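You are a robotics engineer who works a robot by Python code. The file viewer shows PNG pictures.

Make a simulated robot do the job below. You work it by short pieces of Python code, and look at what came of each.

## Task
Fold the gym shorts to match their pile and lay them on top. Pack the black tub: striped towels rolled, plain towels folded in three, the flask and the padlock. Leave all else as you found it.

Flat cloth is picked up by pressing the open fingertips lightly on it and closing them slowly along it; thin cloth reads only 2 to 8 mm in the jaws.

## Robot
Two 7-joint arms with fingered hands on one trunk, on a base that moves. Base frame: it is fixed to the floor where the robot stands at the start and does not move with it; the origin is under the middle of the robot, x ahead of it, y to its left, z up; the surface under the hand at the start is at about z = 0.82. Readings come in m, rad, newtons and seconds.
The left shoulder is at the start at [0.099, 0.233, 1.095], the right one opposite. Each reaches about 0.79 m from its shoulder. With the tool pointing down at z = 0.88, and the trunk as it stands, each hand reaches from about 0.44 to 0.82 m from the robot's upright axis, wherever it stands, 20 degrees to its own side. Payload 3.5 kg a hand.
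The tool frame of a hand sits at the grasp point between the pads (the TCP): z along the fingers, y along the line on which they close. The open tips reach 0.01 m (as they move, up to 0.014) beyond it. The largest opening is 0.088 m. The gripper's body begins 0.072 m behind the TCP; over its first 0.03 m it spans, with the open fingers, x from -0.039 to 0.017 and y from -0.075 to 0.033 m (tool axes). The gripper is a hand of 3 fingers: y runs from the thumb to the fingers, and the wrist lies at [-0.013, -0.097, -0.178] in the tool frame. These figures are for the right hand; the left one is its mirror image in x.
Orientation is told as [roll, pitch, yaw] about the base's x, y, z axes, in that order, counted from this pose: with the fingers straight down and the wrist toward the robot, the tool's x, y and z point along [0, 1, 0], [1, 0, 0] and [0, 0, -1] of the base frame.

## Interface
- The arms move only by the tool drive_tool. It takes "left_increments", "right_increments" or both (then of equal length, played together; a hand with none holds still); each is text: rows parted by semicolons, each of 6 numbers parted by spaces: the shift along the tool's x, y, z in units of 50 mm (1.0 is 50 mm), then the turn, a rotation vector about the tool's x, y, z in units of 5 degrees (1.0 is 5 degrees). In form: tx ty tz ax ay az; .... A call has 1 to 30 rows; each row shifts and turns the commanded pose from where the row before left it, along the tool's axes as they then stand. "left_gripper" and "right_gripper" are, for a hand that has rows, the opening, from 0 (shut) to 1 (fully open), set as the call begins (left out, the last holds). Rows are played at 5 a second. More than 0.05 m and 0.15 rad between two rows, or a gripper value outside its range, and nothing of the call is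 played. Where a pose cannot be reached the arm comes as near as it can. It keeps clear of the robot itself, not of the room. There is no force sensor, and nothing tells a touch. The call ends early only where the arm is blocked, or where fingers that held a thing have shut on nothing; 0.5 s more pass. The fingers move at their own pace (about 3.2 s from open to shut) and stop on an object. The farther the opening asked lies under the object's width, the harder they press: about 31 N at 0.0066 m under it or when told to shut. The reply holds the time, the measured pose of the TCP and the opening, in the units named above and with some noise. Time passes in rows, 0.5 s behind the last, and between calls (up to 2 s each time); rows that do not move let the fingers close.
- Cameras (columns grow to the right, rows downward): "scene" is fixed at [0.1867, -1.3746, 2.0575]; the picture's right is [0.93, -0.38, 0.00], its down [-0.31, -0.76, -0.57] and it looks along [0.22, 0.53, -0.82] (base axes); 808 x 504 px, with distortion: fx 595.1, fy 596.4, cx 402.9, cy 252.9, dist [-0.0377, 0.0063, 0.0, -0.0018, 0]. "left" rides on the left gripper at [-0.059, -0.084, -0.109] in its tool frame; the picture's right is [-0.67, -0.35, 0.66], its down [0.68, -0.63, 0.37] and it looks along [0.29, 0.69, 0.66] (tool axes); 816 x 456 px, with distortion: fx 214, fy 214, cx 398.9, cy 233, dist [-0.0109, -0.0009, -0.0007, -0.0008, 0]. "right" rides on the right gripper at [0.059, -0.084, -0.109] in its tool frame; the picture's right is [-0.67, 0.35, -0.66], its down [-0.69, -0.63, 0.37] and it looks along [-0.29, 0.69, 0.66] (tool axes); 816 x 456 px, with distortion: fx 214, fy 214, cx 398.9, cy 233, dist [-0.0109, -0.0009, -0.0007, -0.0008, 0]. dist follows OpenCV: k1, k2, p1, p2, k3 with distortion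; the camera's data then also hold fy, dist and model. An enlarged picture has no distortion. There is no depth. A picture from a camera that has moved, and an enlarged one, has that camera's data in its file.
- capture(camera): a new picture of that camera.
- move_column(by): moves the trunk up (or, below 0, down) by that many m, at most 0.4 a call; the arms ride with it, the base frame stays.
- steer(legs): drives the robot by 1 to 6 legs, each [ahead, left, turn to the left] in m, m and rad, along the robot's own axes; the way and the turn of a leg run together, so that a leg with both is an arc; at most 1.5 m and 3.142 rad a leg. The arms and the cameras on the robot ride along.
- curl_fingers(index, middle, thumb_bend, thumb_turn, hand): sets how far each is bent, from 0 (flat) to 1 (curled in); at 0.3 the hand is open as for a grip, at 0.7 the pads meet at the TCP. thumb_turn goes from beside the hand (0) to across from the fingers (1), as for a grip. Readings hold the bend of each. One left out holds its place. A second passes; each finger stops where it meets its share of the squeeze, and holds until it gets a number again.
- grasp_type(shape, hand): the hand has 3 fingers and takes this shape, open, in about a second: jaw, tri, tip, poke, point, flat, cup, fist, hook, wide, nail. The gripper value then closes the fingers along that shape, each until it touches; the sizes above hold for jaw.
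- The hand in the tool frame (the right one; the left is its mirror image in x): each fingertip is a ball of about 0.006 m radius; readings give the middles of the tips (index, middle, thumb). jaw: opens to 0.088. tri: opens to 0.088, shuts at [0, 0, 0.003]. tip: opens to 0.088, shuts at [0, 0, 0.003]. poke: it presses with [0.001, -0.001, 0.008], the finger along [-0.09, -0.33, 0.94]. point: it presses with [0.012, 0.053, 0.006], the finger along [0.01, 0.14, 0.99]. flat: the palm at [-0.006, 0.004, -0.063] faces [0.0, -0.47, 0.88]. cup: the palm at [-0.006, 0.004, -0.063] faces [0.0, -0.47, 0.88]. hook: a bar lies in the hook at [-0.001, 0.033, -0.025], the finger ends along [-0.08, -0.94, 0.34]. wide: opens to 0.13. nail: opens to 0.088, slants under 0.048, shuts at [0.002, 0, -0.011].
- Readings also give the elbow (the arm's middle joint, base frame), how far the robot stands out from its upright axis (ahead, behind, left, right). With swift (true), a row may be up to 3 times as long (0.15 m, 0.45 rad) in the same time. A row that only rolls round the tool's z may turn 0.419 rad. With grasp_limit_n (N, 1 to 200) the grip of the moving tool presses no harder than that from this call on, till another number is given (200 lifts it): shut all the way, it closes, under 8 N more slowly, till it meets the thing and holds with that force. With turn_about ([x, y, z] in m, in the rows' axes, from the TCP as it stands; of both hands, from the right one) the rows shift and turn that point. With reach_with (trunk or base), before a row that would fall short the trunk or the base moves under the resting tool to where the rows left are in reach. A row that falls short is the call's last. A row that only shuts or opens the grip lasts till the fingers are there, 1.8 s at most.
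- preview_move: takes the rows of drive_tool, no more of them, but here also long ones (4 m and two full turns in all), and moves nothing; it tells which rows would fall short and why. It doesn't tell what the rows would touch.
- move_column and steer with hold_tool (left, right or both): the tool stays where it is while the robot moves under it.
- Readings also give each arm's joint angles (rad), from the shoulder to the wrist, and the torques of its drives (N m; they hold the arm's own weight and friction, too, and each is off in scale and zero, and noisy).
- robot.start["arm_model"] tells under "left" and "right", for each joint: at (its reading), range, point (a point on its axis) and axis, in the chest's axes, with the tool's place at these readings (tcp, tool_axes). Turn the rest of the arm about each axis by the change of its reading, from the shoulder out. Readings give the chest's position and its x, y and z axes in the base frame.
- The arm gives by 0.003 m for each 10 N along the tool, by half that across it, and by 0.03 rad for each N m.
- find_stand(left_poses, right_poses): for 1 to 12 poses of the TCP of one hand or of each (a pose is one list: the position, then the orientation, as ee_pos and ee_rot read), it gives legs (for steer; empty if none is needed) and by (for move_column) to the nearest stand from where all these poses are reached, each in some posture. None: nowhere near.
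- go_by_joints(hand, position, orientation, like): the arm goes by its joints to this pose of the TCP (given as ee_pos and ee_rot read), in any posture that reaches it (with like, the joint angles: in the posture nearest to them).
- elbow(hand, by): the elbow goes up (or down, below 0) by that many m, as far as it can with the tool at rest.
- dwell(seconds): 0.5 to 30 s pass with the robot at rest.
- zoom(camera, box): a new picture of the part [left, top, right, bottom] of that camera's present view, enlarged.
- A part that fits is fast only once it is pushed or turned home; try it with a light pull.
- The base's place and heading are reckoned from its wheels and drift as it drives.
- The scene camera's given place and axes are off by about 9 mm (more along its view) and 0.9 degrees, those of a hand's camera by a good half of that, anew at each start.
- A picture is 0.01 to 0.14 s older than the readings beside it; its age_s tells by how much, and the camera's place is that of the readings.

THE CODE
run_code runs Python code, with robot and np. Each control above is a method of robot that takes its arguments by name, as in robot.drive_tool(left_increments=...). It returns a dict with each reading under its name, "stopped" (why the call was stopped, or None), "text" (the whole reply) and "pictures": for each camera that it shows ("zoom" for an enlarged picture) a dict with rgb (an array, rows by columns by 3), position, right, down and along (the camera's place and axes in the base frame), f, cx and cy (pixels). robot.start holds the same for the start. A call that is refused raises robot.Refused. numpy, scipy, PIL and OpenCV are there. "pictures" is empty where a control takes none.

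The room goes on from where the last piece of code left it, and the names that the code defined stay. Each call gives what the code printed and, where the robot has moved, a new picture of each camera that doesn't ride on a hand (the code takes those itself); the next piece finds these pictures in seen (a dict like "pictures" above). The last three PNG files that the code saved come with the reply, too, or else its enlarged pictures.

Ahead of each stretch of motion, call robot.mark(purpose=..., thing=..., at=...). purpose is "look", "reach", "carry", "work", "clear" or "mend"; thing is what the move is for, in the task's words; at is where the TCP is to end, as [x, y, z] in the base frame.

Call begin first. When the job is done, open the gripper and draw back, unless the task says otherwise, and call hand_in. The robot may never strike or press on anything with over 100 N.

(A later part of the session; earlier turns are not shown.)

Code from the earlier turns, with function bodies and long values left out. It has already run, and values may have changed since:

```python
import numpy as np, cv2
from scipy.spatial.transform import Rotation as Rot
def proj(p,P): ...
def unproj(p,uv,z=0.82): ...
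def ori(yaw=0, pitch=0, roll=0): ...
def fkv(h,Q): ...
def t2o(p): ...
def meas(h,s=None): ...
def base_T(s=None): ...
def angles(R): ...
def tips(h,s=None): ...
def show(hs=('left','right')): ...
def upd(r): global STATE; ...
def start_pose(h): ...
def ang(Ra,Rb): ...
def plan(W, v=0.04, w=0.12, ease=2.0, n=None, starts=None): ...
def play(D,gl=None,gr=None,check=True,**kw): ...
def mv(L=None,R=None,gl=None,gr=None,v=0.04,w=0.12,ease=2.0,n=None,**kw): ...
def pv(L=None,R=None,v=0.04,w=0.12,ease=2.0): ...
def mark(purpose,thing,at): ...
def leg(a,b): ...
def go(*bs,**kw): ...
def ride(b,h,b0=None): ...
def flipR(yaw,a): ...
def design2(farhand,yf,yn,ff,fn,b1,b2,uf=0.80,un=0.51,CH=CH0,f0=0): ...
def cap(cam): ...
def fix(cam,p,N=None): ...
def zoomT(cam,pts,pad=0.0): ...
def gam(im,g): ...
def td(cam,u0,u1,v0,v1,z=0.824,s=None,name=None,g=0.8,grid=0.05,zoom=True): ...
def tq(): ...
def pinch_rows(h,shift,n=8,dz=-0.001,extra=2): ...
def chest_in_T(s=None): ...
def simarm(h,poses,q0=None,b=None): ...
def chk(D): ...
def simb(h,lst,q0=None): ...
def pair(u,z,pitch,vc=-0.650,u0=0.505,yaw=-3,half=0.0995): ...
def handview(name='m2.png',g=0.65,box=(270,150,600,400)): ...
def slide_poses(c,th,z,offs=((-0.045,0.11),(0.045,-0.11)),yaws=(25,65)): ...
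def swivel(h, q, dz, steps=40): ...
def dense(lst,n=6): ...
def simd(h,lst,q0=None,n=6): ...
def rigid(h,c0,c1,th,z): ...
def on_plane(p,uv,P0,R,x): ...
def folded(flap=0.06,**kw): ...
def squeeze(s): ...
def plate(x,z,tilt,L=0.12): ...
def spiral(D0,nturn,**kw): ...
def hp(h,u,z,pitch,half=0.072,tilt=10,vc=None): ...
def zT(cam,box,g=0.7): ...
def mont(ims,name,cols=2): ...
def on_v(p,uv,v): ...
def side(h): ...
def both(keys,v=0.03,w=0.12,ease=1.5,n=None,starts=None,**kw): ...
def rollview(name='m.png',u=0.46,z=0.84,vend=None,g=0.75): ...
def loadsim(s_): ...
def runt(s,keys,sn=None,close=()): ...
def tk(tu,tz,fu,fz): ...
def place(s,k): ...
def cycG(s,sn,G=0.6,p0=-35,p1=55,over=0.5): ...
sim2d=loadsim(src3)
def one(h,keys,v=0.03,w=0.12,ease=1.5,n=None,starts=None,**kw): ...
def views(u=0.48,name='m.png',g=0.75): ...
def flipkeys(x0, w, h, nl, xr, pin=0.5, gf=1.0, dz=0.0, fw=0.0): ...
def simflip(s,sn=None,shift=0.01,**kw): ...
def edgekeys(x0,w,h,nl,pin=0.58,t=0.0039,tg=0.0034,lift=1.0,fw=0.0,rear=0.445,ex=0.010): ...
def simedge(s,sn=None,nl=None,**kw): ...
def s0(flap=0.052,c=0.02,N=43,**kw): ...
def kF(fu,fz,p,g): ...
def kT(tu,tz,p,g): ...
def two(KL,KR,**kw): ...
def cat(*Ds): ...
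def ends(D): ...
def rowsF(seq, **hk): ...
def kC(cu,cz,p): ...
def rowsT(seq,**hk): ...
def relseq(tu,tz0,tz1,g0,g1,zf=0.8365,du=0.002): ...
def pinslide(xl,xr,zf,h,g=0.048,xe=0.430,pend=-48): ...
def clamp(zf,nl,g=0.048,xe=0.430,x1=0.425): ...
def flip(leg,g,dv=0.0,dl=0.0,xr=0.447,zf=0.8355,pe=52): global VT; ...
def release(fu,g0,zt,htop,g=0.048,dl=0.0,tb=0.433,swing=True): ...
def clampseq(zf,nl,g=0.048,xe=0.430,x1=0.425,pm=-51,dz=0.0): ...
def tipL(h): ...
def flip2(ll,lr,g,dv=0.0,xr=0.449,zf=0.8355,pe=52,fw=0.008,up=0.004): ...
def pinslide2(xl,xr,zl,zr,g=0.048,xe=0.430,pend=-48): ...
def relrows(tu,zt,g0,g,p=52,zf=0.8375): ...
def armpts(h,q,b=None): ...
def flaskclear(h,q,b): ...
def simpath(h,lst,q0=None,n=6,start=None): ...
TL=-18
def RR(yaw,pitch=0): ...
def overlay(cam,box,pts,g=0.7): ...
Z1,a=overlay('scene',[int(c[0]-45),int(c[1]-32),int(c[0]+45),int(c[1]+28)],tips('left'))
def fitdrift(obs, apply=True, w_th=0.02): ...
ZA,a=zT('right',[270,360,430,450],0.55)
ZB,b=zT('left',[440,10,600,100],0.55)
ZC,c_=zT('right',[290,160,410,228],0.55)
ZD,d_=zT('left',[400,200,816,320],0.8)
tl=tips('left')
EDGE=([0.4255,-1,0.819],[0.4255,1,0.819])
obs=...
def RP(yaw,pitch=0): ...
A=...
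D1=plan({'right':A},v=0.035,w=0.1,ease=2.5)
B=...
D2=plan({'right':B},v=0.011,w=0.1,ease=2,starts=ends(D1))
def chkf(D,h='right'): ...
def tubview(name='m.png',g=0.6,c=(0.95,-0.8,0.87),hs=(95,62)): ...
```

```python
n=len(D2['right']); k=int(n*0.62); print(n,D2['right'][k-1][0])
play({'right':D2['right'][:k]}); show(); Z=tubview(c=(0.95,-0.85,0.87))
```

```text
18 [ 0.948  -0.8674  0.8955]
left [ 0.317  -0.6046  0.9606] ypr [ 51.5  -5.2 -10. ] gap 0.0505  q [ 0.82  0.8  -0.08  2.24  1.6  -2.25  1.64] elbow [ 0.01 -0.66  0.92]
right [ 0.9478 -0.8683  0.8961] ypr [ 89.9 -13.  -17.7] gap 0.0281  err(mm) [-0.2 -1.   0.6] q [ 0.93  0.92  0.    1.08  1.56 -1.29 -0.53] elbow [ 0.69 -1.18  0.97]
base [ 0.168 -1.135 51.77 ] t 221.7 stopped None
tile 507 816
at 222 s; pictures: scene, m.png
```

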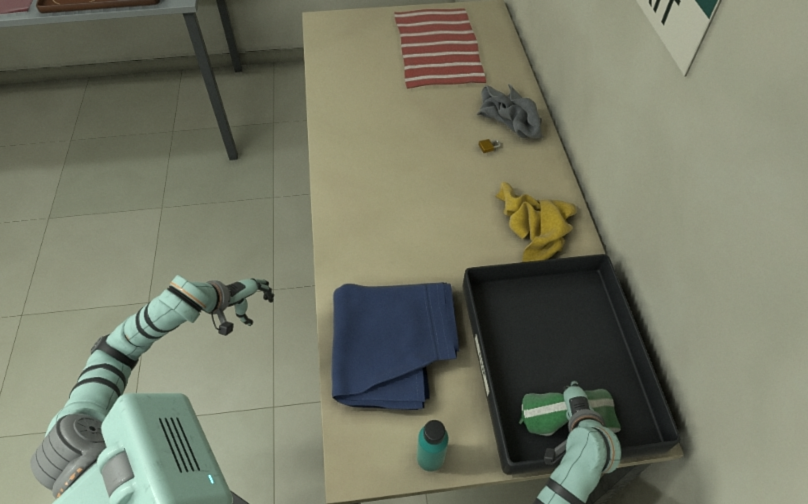

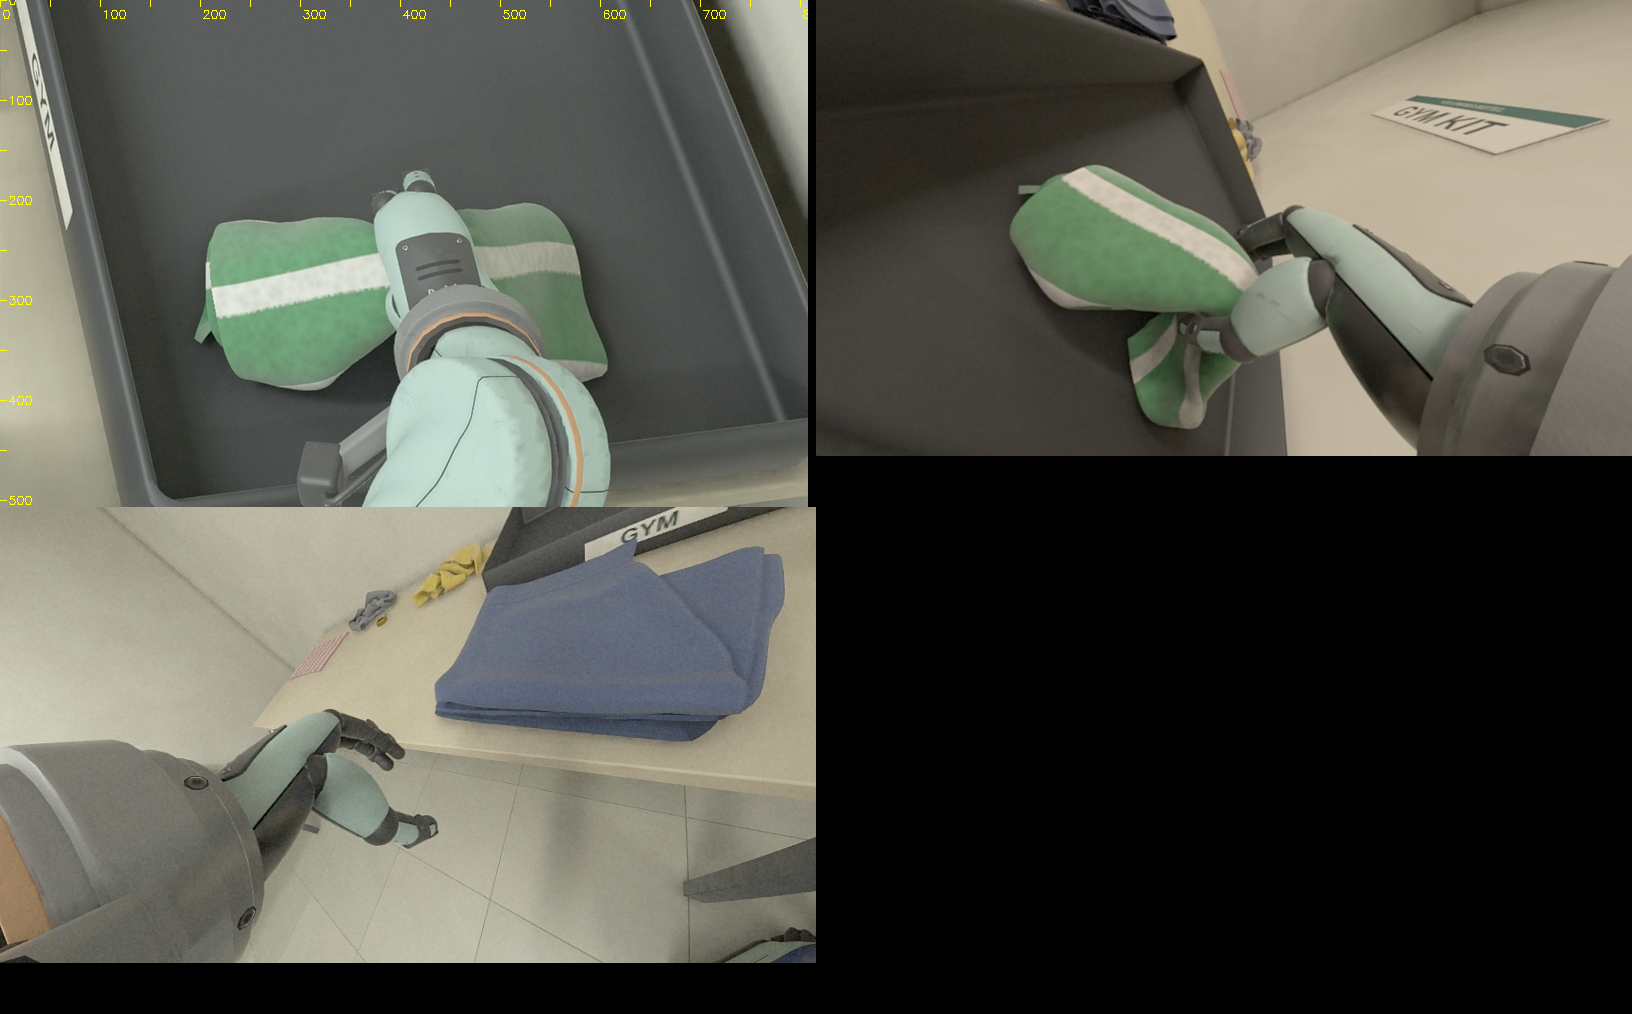

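```python
ZR,a=zT('right',[170,150,520,456],0.6)
p=cap('scene'); c=proj(p,[1.01,-0.89,0.86])[0]; ZS,b=zT('scene',[int(c[0]-42),int(c[1]-30),int(c[0]+42),int(c[1]+26)],0.6)
ZR2,c_=zT('right',[290,290,470,440],0.6)
mont([a,b,c_],'m.png')
PR=cap('right'); print(unproj(PR,[[314,338],[317,378],[335,415],[375,428],[252,305],[195,235]],0.83).round(3)); print(PR['position'])
```

```text
tile 507 816
[[ 0.957 -0.888  0.83 ]
 [ 0.975 -0.907  0.83 ]
 [ 1.005 -0.919  0.83 ]
 [ 1.06  -0.912  0.83 ]
 [ 0.906 -0.897  0.83 ]
 [ 0.859 -0.889  0.83 ]]
[ 0.8533 -0.9585  0.9631]
at 222 s; pictures: m.png
```

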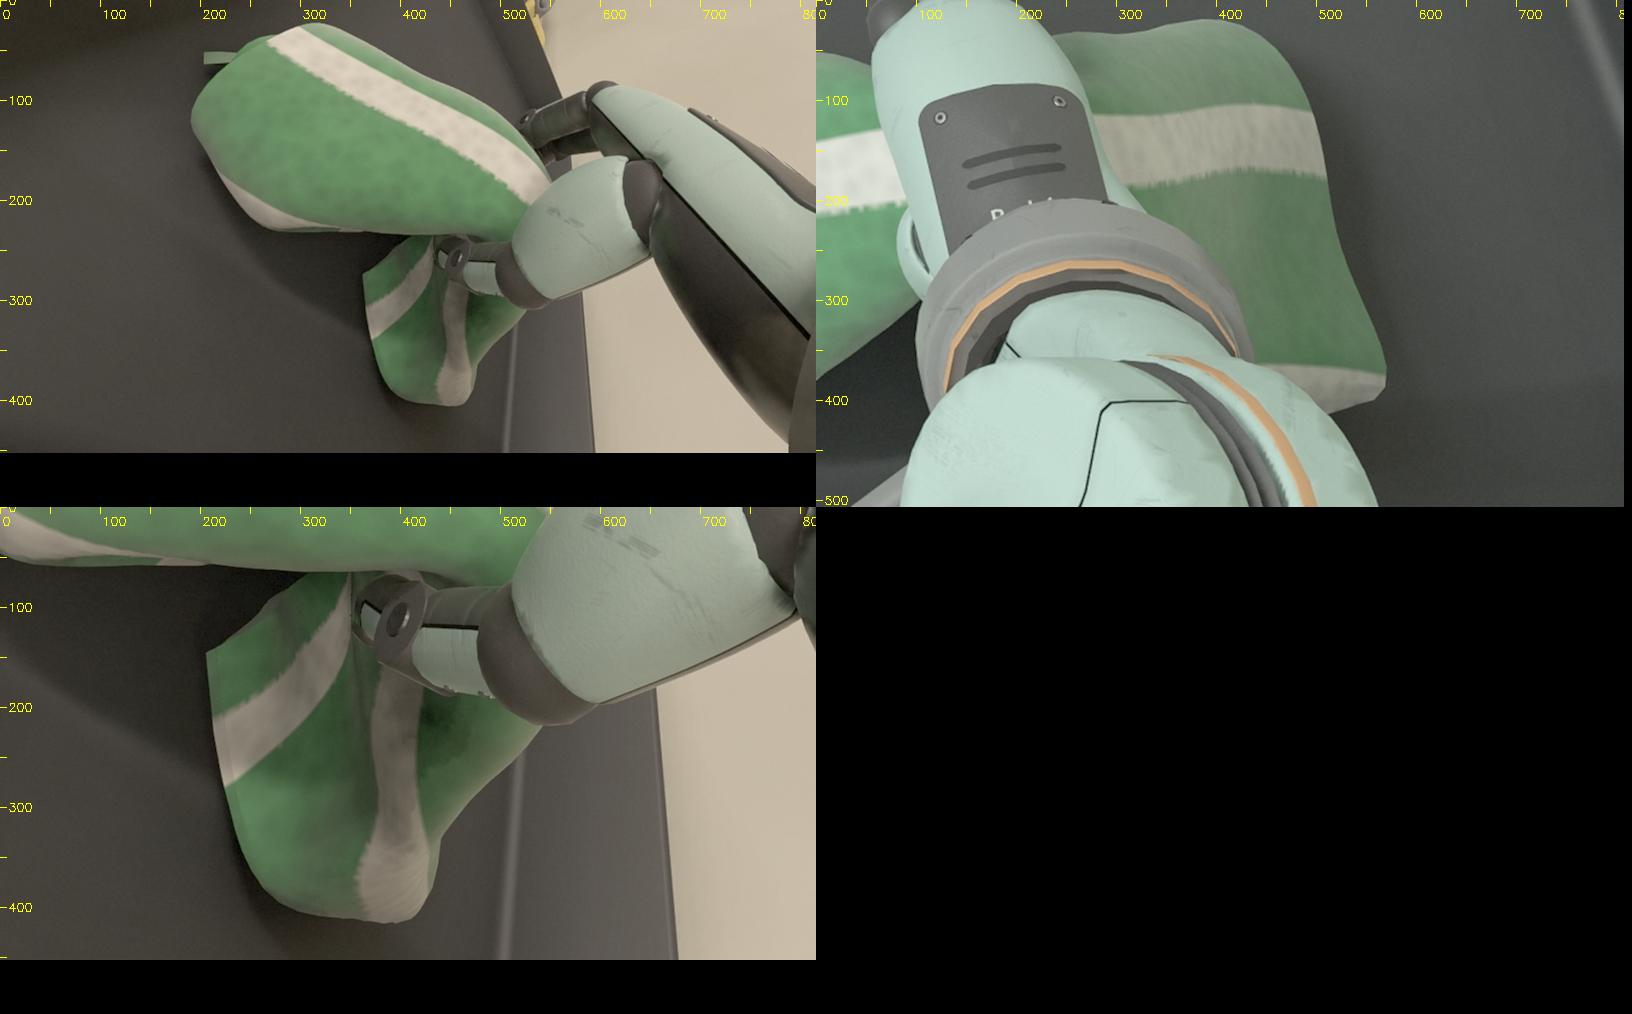

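```python
A=[(np.array([0.945,-0.86,0.945]),RP(90,-18)),(np.array([0.935,-0.78,0.965]),RP(86,-24)),(np.array([0.915,-0.69,0.955]),RP(80,-28))]
B=[(np.array([0.918,-0.695,0.928]),RP(81,-28)),(np.array([0.932,-0.76,0.917]),RP(86,-24)),(np.array([0.945,-0.83,0.912]),RP(90,-18))]
D1=plan({'right':A},v=0.03,w=0.1,ease=1.5); D2=plan({'right':B},v=0.014,w=0.1,ease=1.5,starts=ends(D1))
chk(cat(D1,D2)); chkf(cat(D1,D2))
```

```text
right n 24 ikerr 0.000 low elbow [ 0.69 -1.18  0.97] low wrist [ 0.86 -0.87  1.03] low cam [ 0.83 -0.83  0.96] end q [ 1.01  0.86 -0.02  1.    1.54 -1.2  -0.59] end elbow [ 0.69 -1.16  0.97]
every row is in reach
flask clearance [0.15 0.14 0.08 0.03 0.03 0.06 0.1  0.12]
at 222 s; pictures: scene
```

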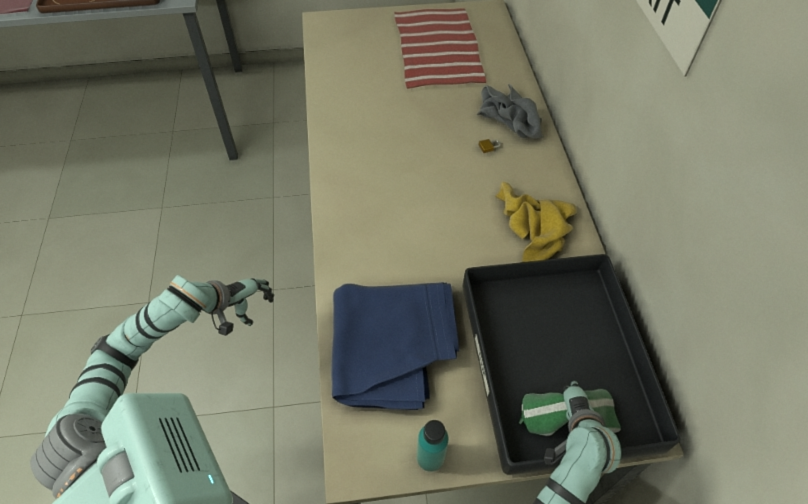

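```python
A=[(np.array([0.947,-0.86,0.945]),RP(90,-18)),(np.array([0.942,-0.785,0.965]),RP(87,-25)),(np.array([0.932,-0.705,0.955]),RP(84,-30))]
B=[(np.array([0.934,-0.708,0.930]),RP(84,-30)),(np.array([0.942,-0.765,0.917]),RP(87,-25)),(np.array([0.947,-0.83,0.912]),RP(90,-18))]
D1=plan({'right':A},v=0.03,w=0.1,ease=1.5); D2=plan({'right':B},v=0.014,w=0.1,ease=1.5,starts=ends(D1))
D=cat(D1,D2); chk(D); chkf(D)
o=simarm('right',D['right']); fc=min(flaskclear('right',e[0],None) for e in o); assert fc>0.04,fc
mark('mend','green striped towel',[0.948,-0.905,0.846]); play(D); show(); Z=tubview(c=(0.95,-0.83,0.87))
```

```text
right n 22 ikerr 0.000 low elbow [ 0.69 -1.18  0.97] low wrist [ 0.88 -0.88  1.03] low cam [ 0.84 -0.85  0.96] end q [ 1.02  0.85 -0.    0.99  1.53 -1.21 -0.6 ] end elbow [ 0.69 -1.15  0.97]
every row is in reach
flask clearance [0.15 0.14 0.08 0.05 0.05 0.09 0.11 0.13]
left [ 0.3169 -0.6044  0.9606] ypr [ 51.5  -5.2 -10. ] gap 0.0505  q [ 0.82  0.8  -0.08  2.24  1.6  -2.25  1.64] elbow [ 0.01 -0.66  0.92]
right [ 0.9475 -0.8305  0.9131] ypr [ 90.1 -17.9 -18.2] gap 0.0281  err(mm) [ 0.5 -0.5  1.1] q [ 1.01  0.86 -0.    1.02  1.53 -1.21 -0.58] elbow [ 0.69 -1.16  0.97]
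base [ 0.168 -1.135 51.773] t 226.3 stopped None
tile 507 816
at 226 s; pictures: scene, m.png
```

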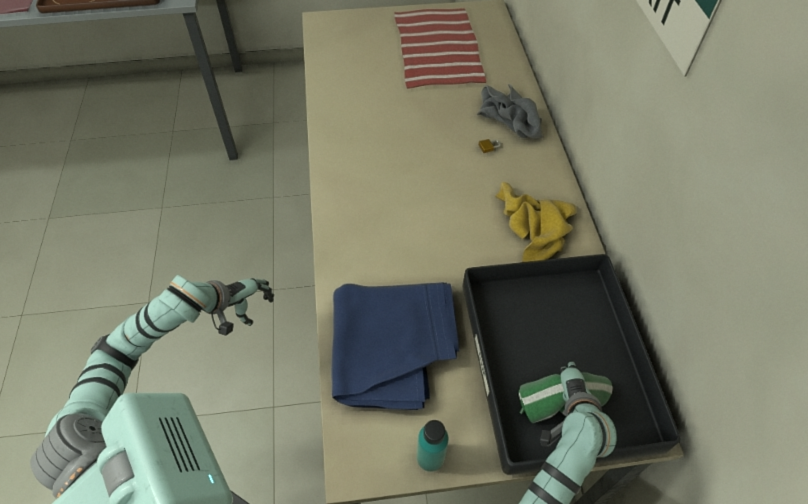

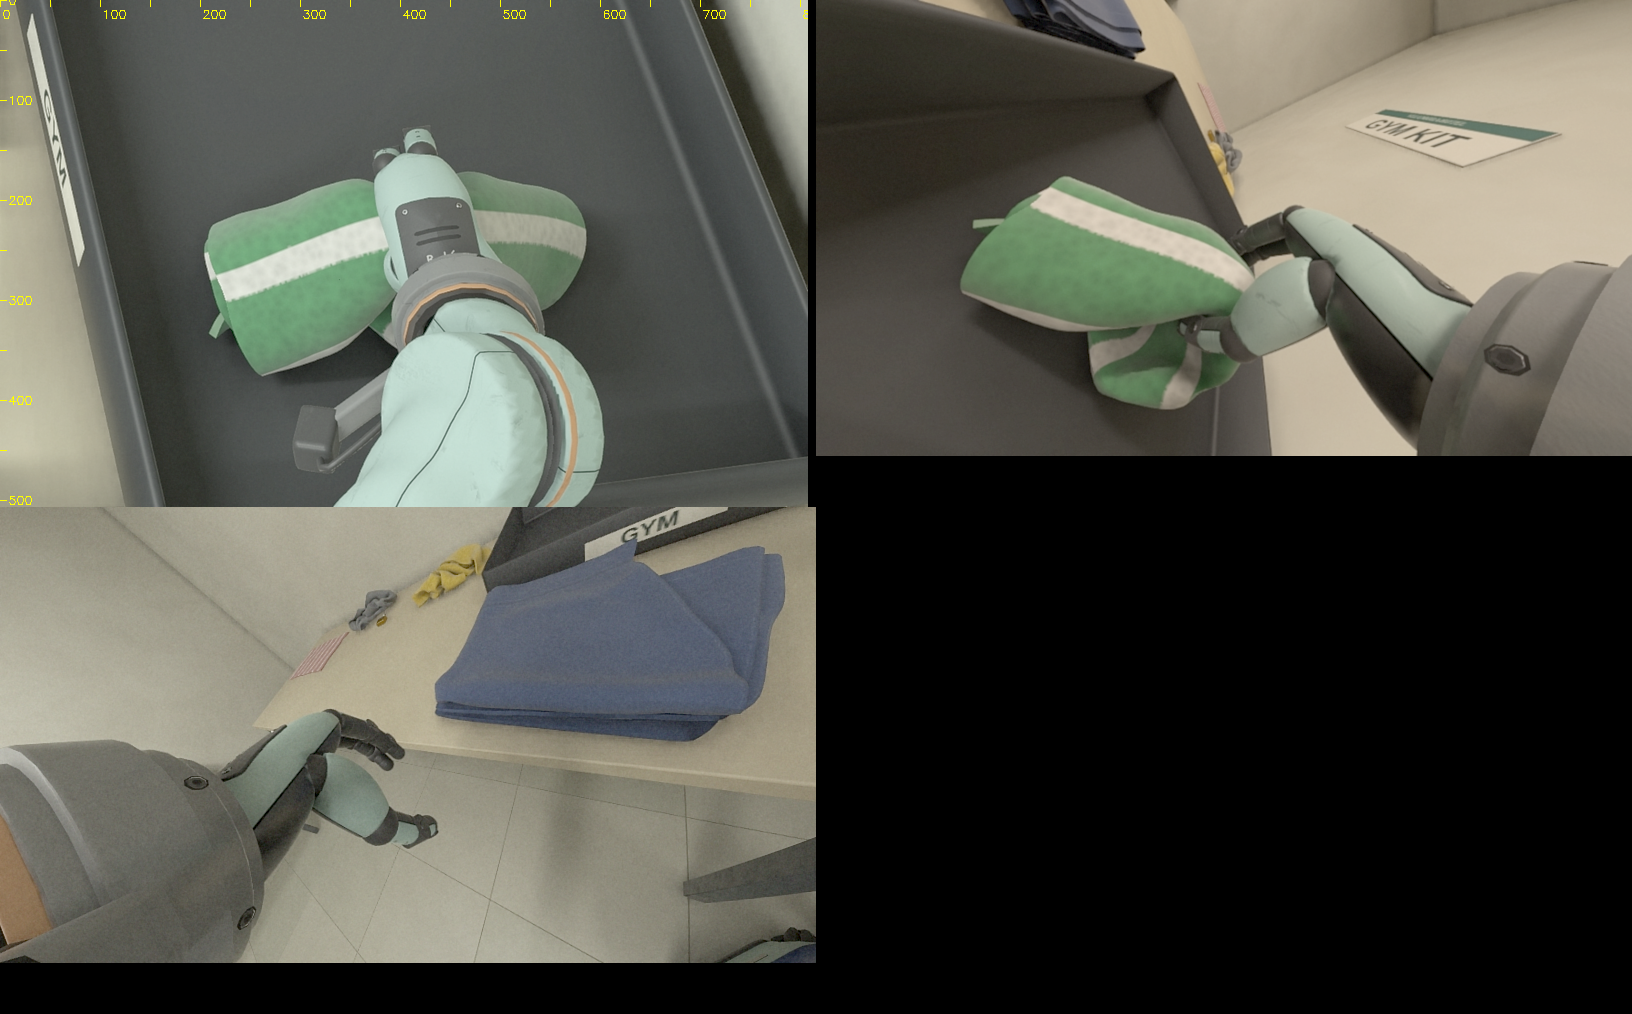

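```python
ZR,a=zT('right',[130,160,480,430],0.6)
p=cap('scene'); c=proj(p,[0.95,-0.84,0.87])[0]; ZS,b=zT('scene',[int(c[0]-58),int(c[1]-36),int(c[0]+58),int(c[1]+38)],0.6)
ZR2,c_=zT('right',[255,300,450,420],0.55)
mont([a,b,c_],'m.png')
PR=cap('right'); print(unproj(PR,[[273,335],[278,380],[305,402],[350,408],[385,395],[146,290]],0.83).round(3)); print(PR['position'])
```

```text
tile 507 816
[[ 0.937 -0.852  0.83 ]
 [ 0.957 -0.871  0.83 ]
 [ 0.986 -0.873  0.83 ]
 [ 1.038 -0.86   0.83 ]
 [ 1.096 -0.831  0.83 ]
 [ 0.869 -0.87   0.83 ]]
[ 0.8527 -0.9261  0.9716]
at 227 s; pictures: m.png
```

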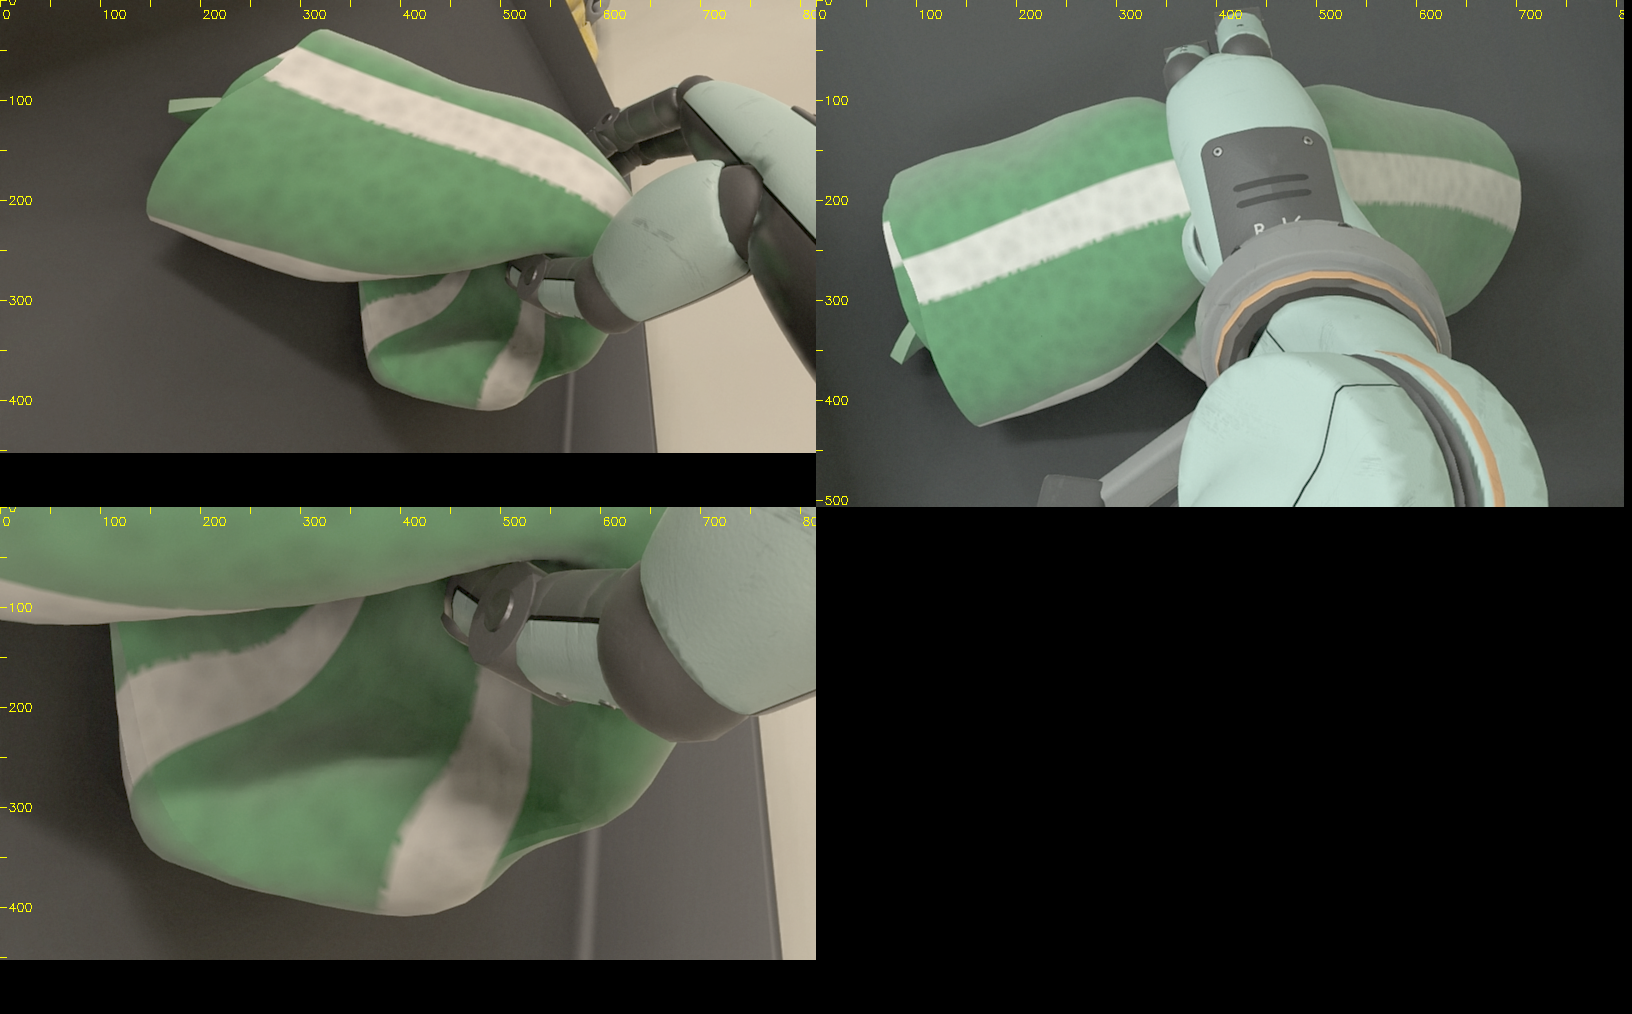

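```python
def RQ(yaw,pitch,tl): return Rot.from_euler('z',yaw,degrees=True).as_matrix()@Rot.from_euler('x',tl+18,degrees=True).as_matrix()@Rot.from_euler('y',pitch,degrees=True).as_matrix()@ori(0,0,-18)
D=plan({'right':[(np.array([0.938,-0.828,0.930]),RQ(90,-12,-36)),(np.array([0.932,-0.825,0.935]),RQ(90,-8,-54))]},v=0.015,w=0.1,ease=1.5); chk(D); chkf(D)
```

```text
right n 9 ikerr 0.000 low elbow [ 0.68 -1.18  0.94] low wrist [ 0.8  -0.95  1.04] low cam [ 0.82 -0.92  0.94] end q [ 0.85  0.86 -0.14  1.46  0.82 -1.01 -0.43] end elbow [ 0.68 -1.18  0.94]
every row is in reach
flask clearance [0.13 0.12 0.09]
at 227 s; pictures: scene
```

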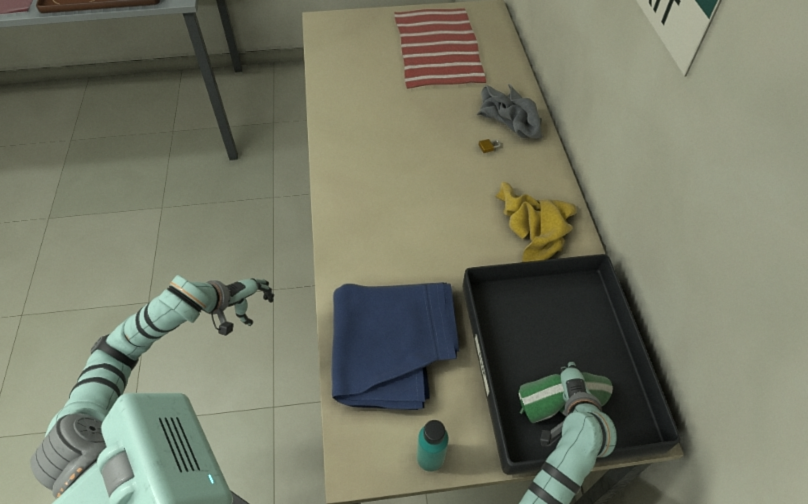

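```python
play(D); show(); Z=tubview(c=(0.95,-0.83,0.87))
```

```text
left [ 0.3169 -0.6043  0.9605] ypr [ 51.5  -5.2 -10. ] gap 0.0505  q [ 0.82  0.81 -0.08  2.24  1.61 -2.25  1.64] elbow [ 0.01 -0.66  0.92]
right [ 0.9319 -0.8257  0.9359] ypr [ 94.8  -6.4 -54.3] gap 0.0281  err(mm) [-0.1 -0.7  0.9] q [ 0.84  0.85 -0.12  1.48  0.83 -1.04 -0.44] elbow [ 0.68 -1.19  0.94]
base [ 0.168 -1.135 51.77 ] t 229.2 stopped None
tile 507 816
at 229 s; pictures: scene, m.png
```

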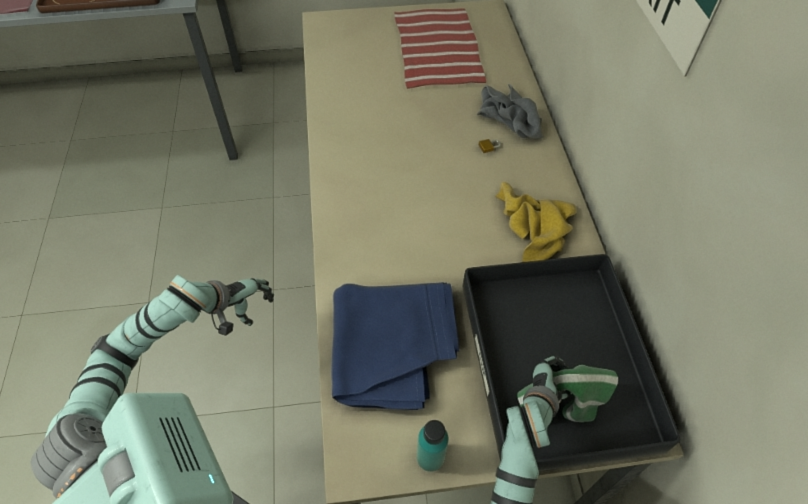

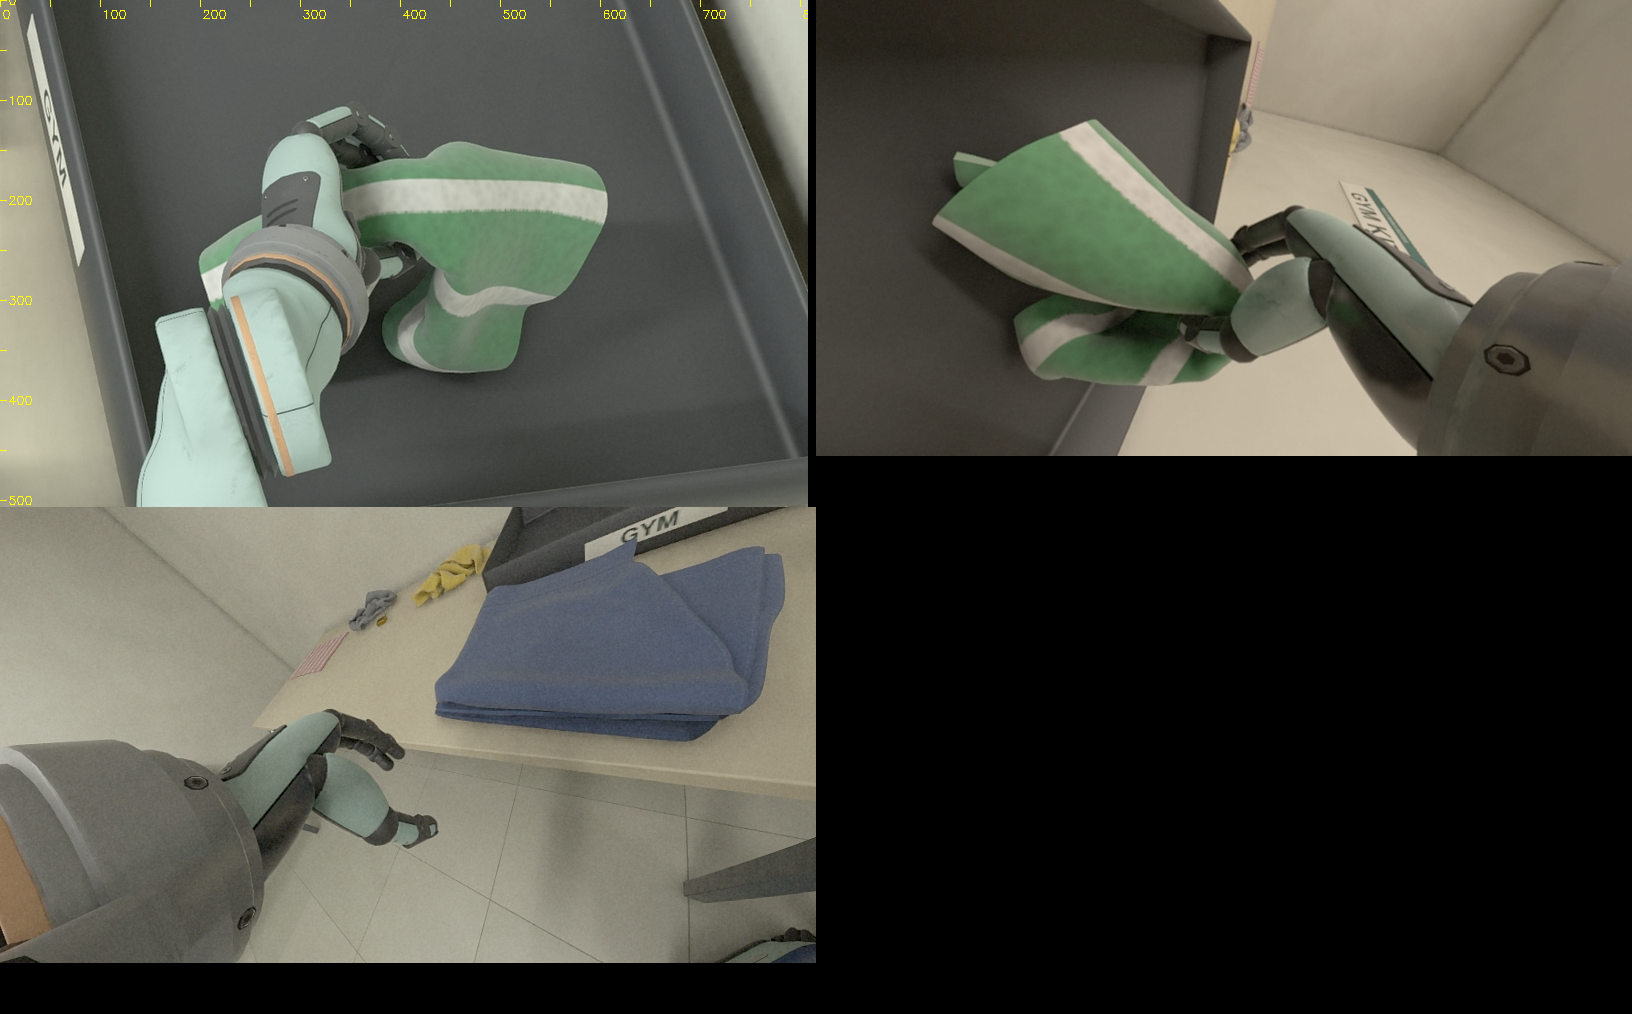

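```python
ZR,a=zT('right',[100,110,480,400],0.6)
p=cap('scene'); c=proj(p,[0.97,-0.85,0.88])[0]; ZS,b=zT('scene',[int(c[0]-52),int(c[1]-36),int(c[0]+52),int(c[1]+36)],0.6)
ZR2,c_=zT('right',[185,270,440,400],0.55)
mont([a,b,c_],'m.png')
PR=cap('right'); print(unproj(PR,[[200,320],[210,365],[230,378],[118,222],[140,155]],0.83).round(3)); print(PR['position'])
```

```text
tile 507 816
[[ 0.952 -0.872  0.83 ]
 [ 0.993 -0.884  0.83 ]
 [ 1.028 -0.882  0.83 ]
 [ 0.877 -0.872  0.83 ]
 [ 0.857 -0.854  0.83 ]]
[ 0.8118 -0.9101  0.9403]
at 229 s; pictures: m.png
```

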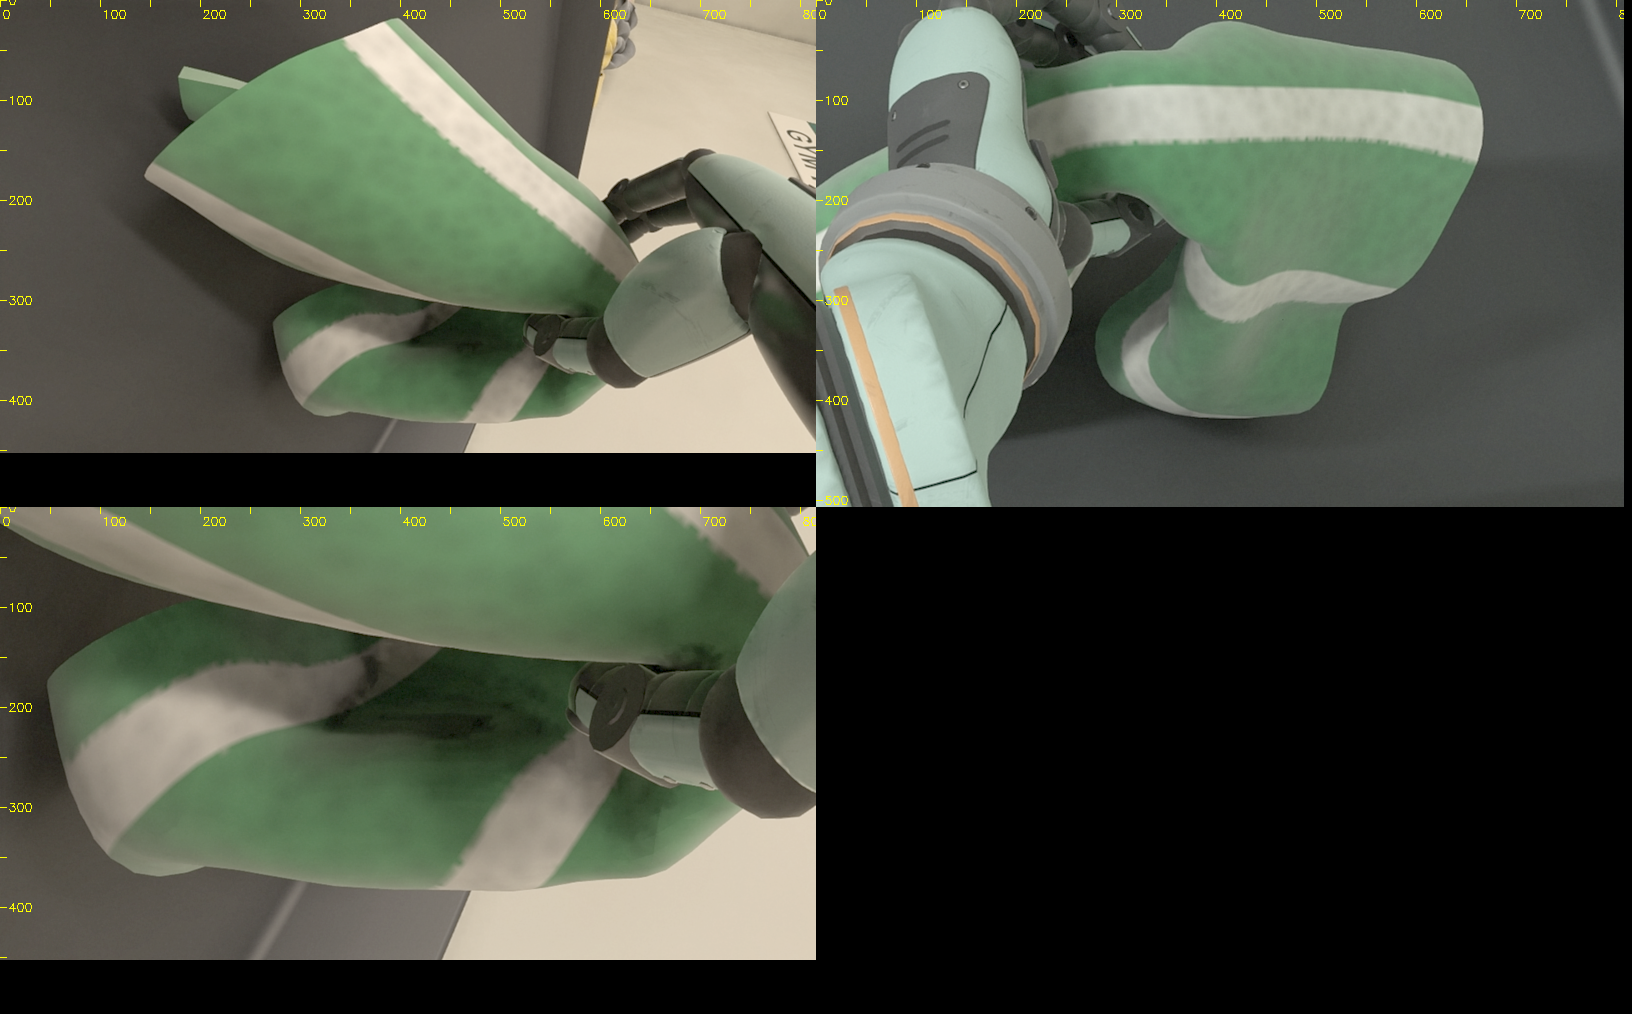

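```python
RIM=np.vstack([np.linspace(a_,b_,60) for a_,b_ in (((0.789,-0.967),(1.14,-0.967)),((0.789,-0.967),(0.789,-0.505)),((0.789,-0.505),(1.14,-0.505)),((1.14,-0.505),(1.14,-0.967)))])
def rimd(P):
    P=np.atleast_2d(P); d=np.linalg.norm(P[:,None,:2]-RIM[None],axis=2).min(1); return np.hypot(np.maximum(0,d-0.004),np.maximum(0,P[:,2]-0.888))
def rimclear(h,D,gap=0.03):
    o=simarm(h,D[h]); sx=1 if h=='right' else -1; out=[]
    A,B,rad=sim2d.hand(0,0,0,gap); loc=np.c_[np.zeros(12),np.r_[A,B][:,0],-np.r_[A,B][:,1]]; rr=np.r_[rad,rad]+0.002
    for (p,R),e in zip(D[h],o):
        cam=p+R@np.array([sx*0.059,-0.084,-0.109]); P=armpts(h,e[0]); fa=np.linspace(P[3],P[5],12)
        fl=np.linspace(p+R@np.array([-0.01*sx,-0.03,-0.10]),P[5],6)
        out.append([rimd(cam)[0]-0.02,rimd(fa).min()-0.045,rimd(fl).min()-0.04,(rimd(p+loc@R.T)-rr).min()])
    out=np.array(out); print('rim clearance cam,forearm,flange,fingers',out.min(0).round(3),out.argmin(0)); return out.min()
B=[(np.array([u,v,z]),RQ(90,p,t)) for u,v,z,t,p in ((0.938,-0.852,0.927,-54,-5),(0.948,-0.880,0.905,-47,0),(0.955,-0.897,0.876,-36,3),(0.953,-0.905,0.846,-22,4))]
D=plan({'right':B},v=0.011,w=0.1,ease=1.5); chk(D); chkf(D); rimclear('right',D)
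```

```text
right n 14 ikerr 0.000 low elbow [ 0.68 -1.2   0.94] low wrist [ 0.9  -0.99  1.02] low cam [ 0.86 -0.98  0.93] end q [ 0.93  0.91 -0.09  1.06  1.39 -1.4  -0.5 ] end elbow [ 0.69 -1.18  0.96]
every row is in reach
flask clearance [0.08 0.09 0.11 0.13 0.15]
rim clearance cam,forearm,flange,fingers [0.024 0.085 0.026 0.012] [13  0 13 13]
at 229 s; pictures: scene
```

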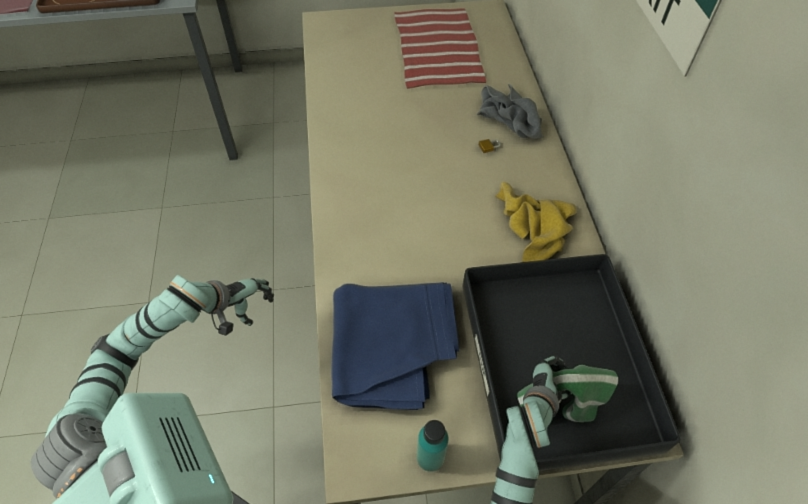

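```python
play(D); show(); Z=tubview(c=(0.95,-0.86,0.86))
```

```text
left [ 0.3168 -0.6043  0.9606] ypr [ 51.5  -5.2 -10. ] gap 0.0505  q [ 0.82  0.81 -0.08  2.24  1.61 -2.25  1.64] elbow [ 0.01 -0.66  0.92]
right [ 0.9538 -0.9055  0.8461] ypr [ 89.9   4.  -22.1] gap 0.0278  err(mm) [ 0.8 -0.5  0.1] q [ 0.92  0.92 -0.09  1.09  1.4  -1.41 -0.48] elbow [ 0.69 -1.19  0.96]
base [ 0.168 -1.135 51.77 ] t 233.0 stopped None
tile 507 816
at 233 s; pictures: scene, m.png
```

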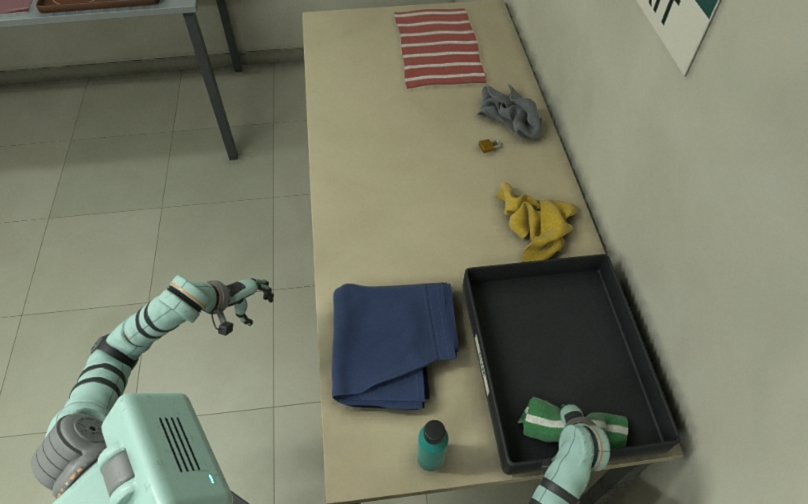

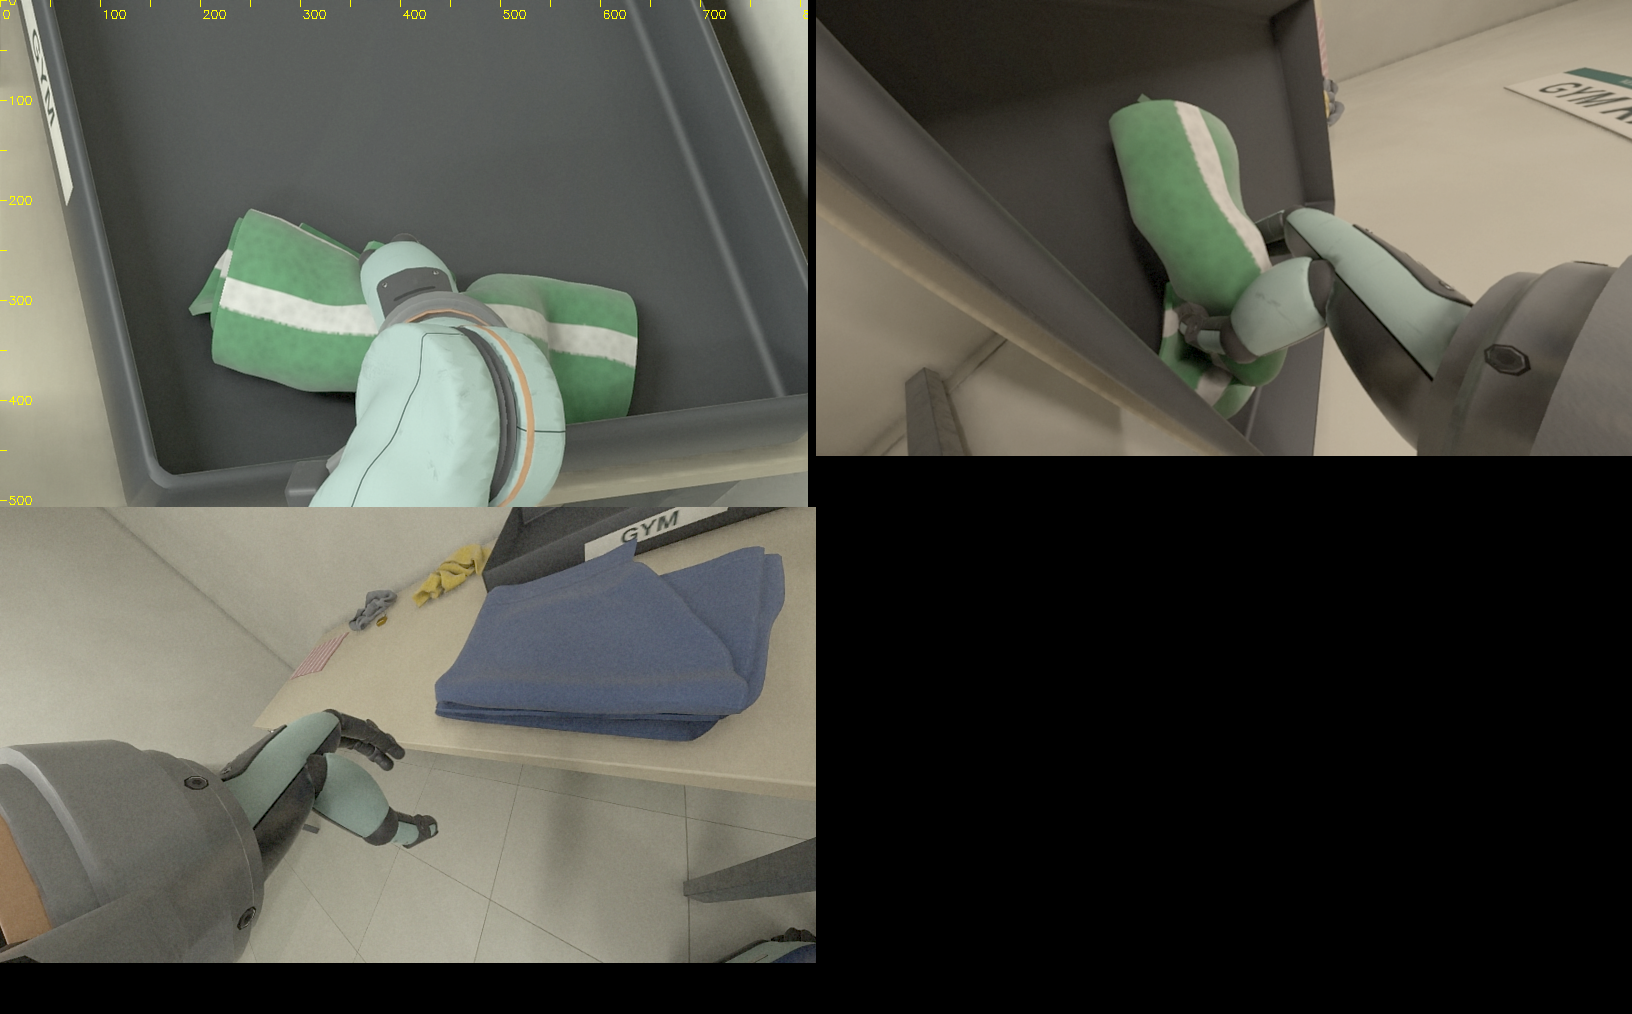

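```python
D=plan({'right':[(np.array([0.928,-0.907,0.850]),RQ(104,4,-14))]},v=0.008,w=0.06,ease=1.5); chk(D); rimclear('right',D)
play(D); show(); Z=tubview(c=(0.95,-0.86,0.86))
```

```text
right n 7 ikerr 0.000 low elbow [ 0.69 -1.18  0.97] low wrist [ 0.9  -0.99  1.02] low cam [ 0.86 -0.98  0.93] end q [ 1.    0.91 -0.07  0.93  1.68 -1.64 -0.68] end elbow [ 0.69 -1.17  0.98]
every row is in reach
rim clearance cam,forearm,flange,fingers [0.026 0.09  0.026 0.009] [0 0 0 6]
left [ 0.317  -0.6044  0.9606] ypr [ 51.5  -5.2 -10. ] gap 0.0505  q [ 0.82  0.81 -0.08  2.25  1.61 -2.25  1.64] elbow [ 0.01 -0.66  0.92]
right [ 0.9289 -0.9077  0.8501] ypr [104.2   4.2 -14.1] gap 0.0273  err(mm) [ 0.9 -0.7  0.1] q [ 0.99  0.92 -0.06  0.96  1.69 -1.65 -0.66] elbow [ 0.69 -1.17  0.98]
base [ 0.168 -1.135 51.77 ] t 234.9 stopped None
tile 507 816
at 235 s; pictures: scene, m.png
```

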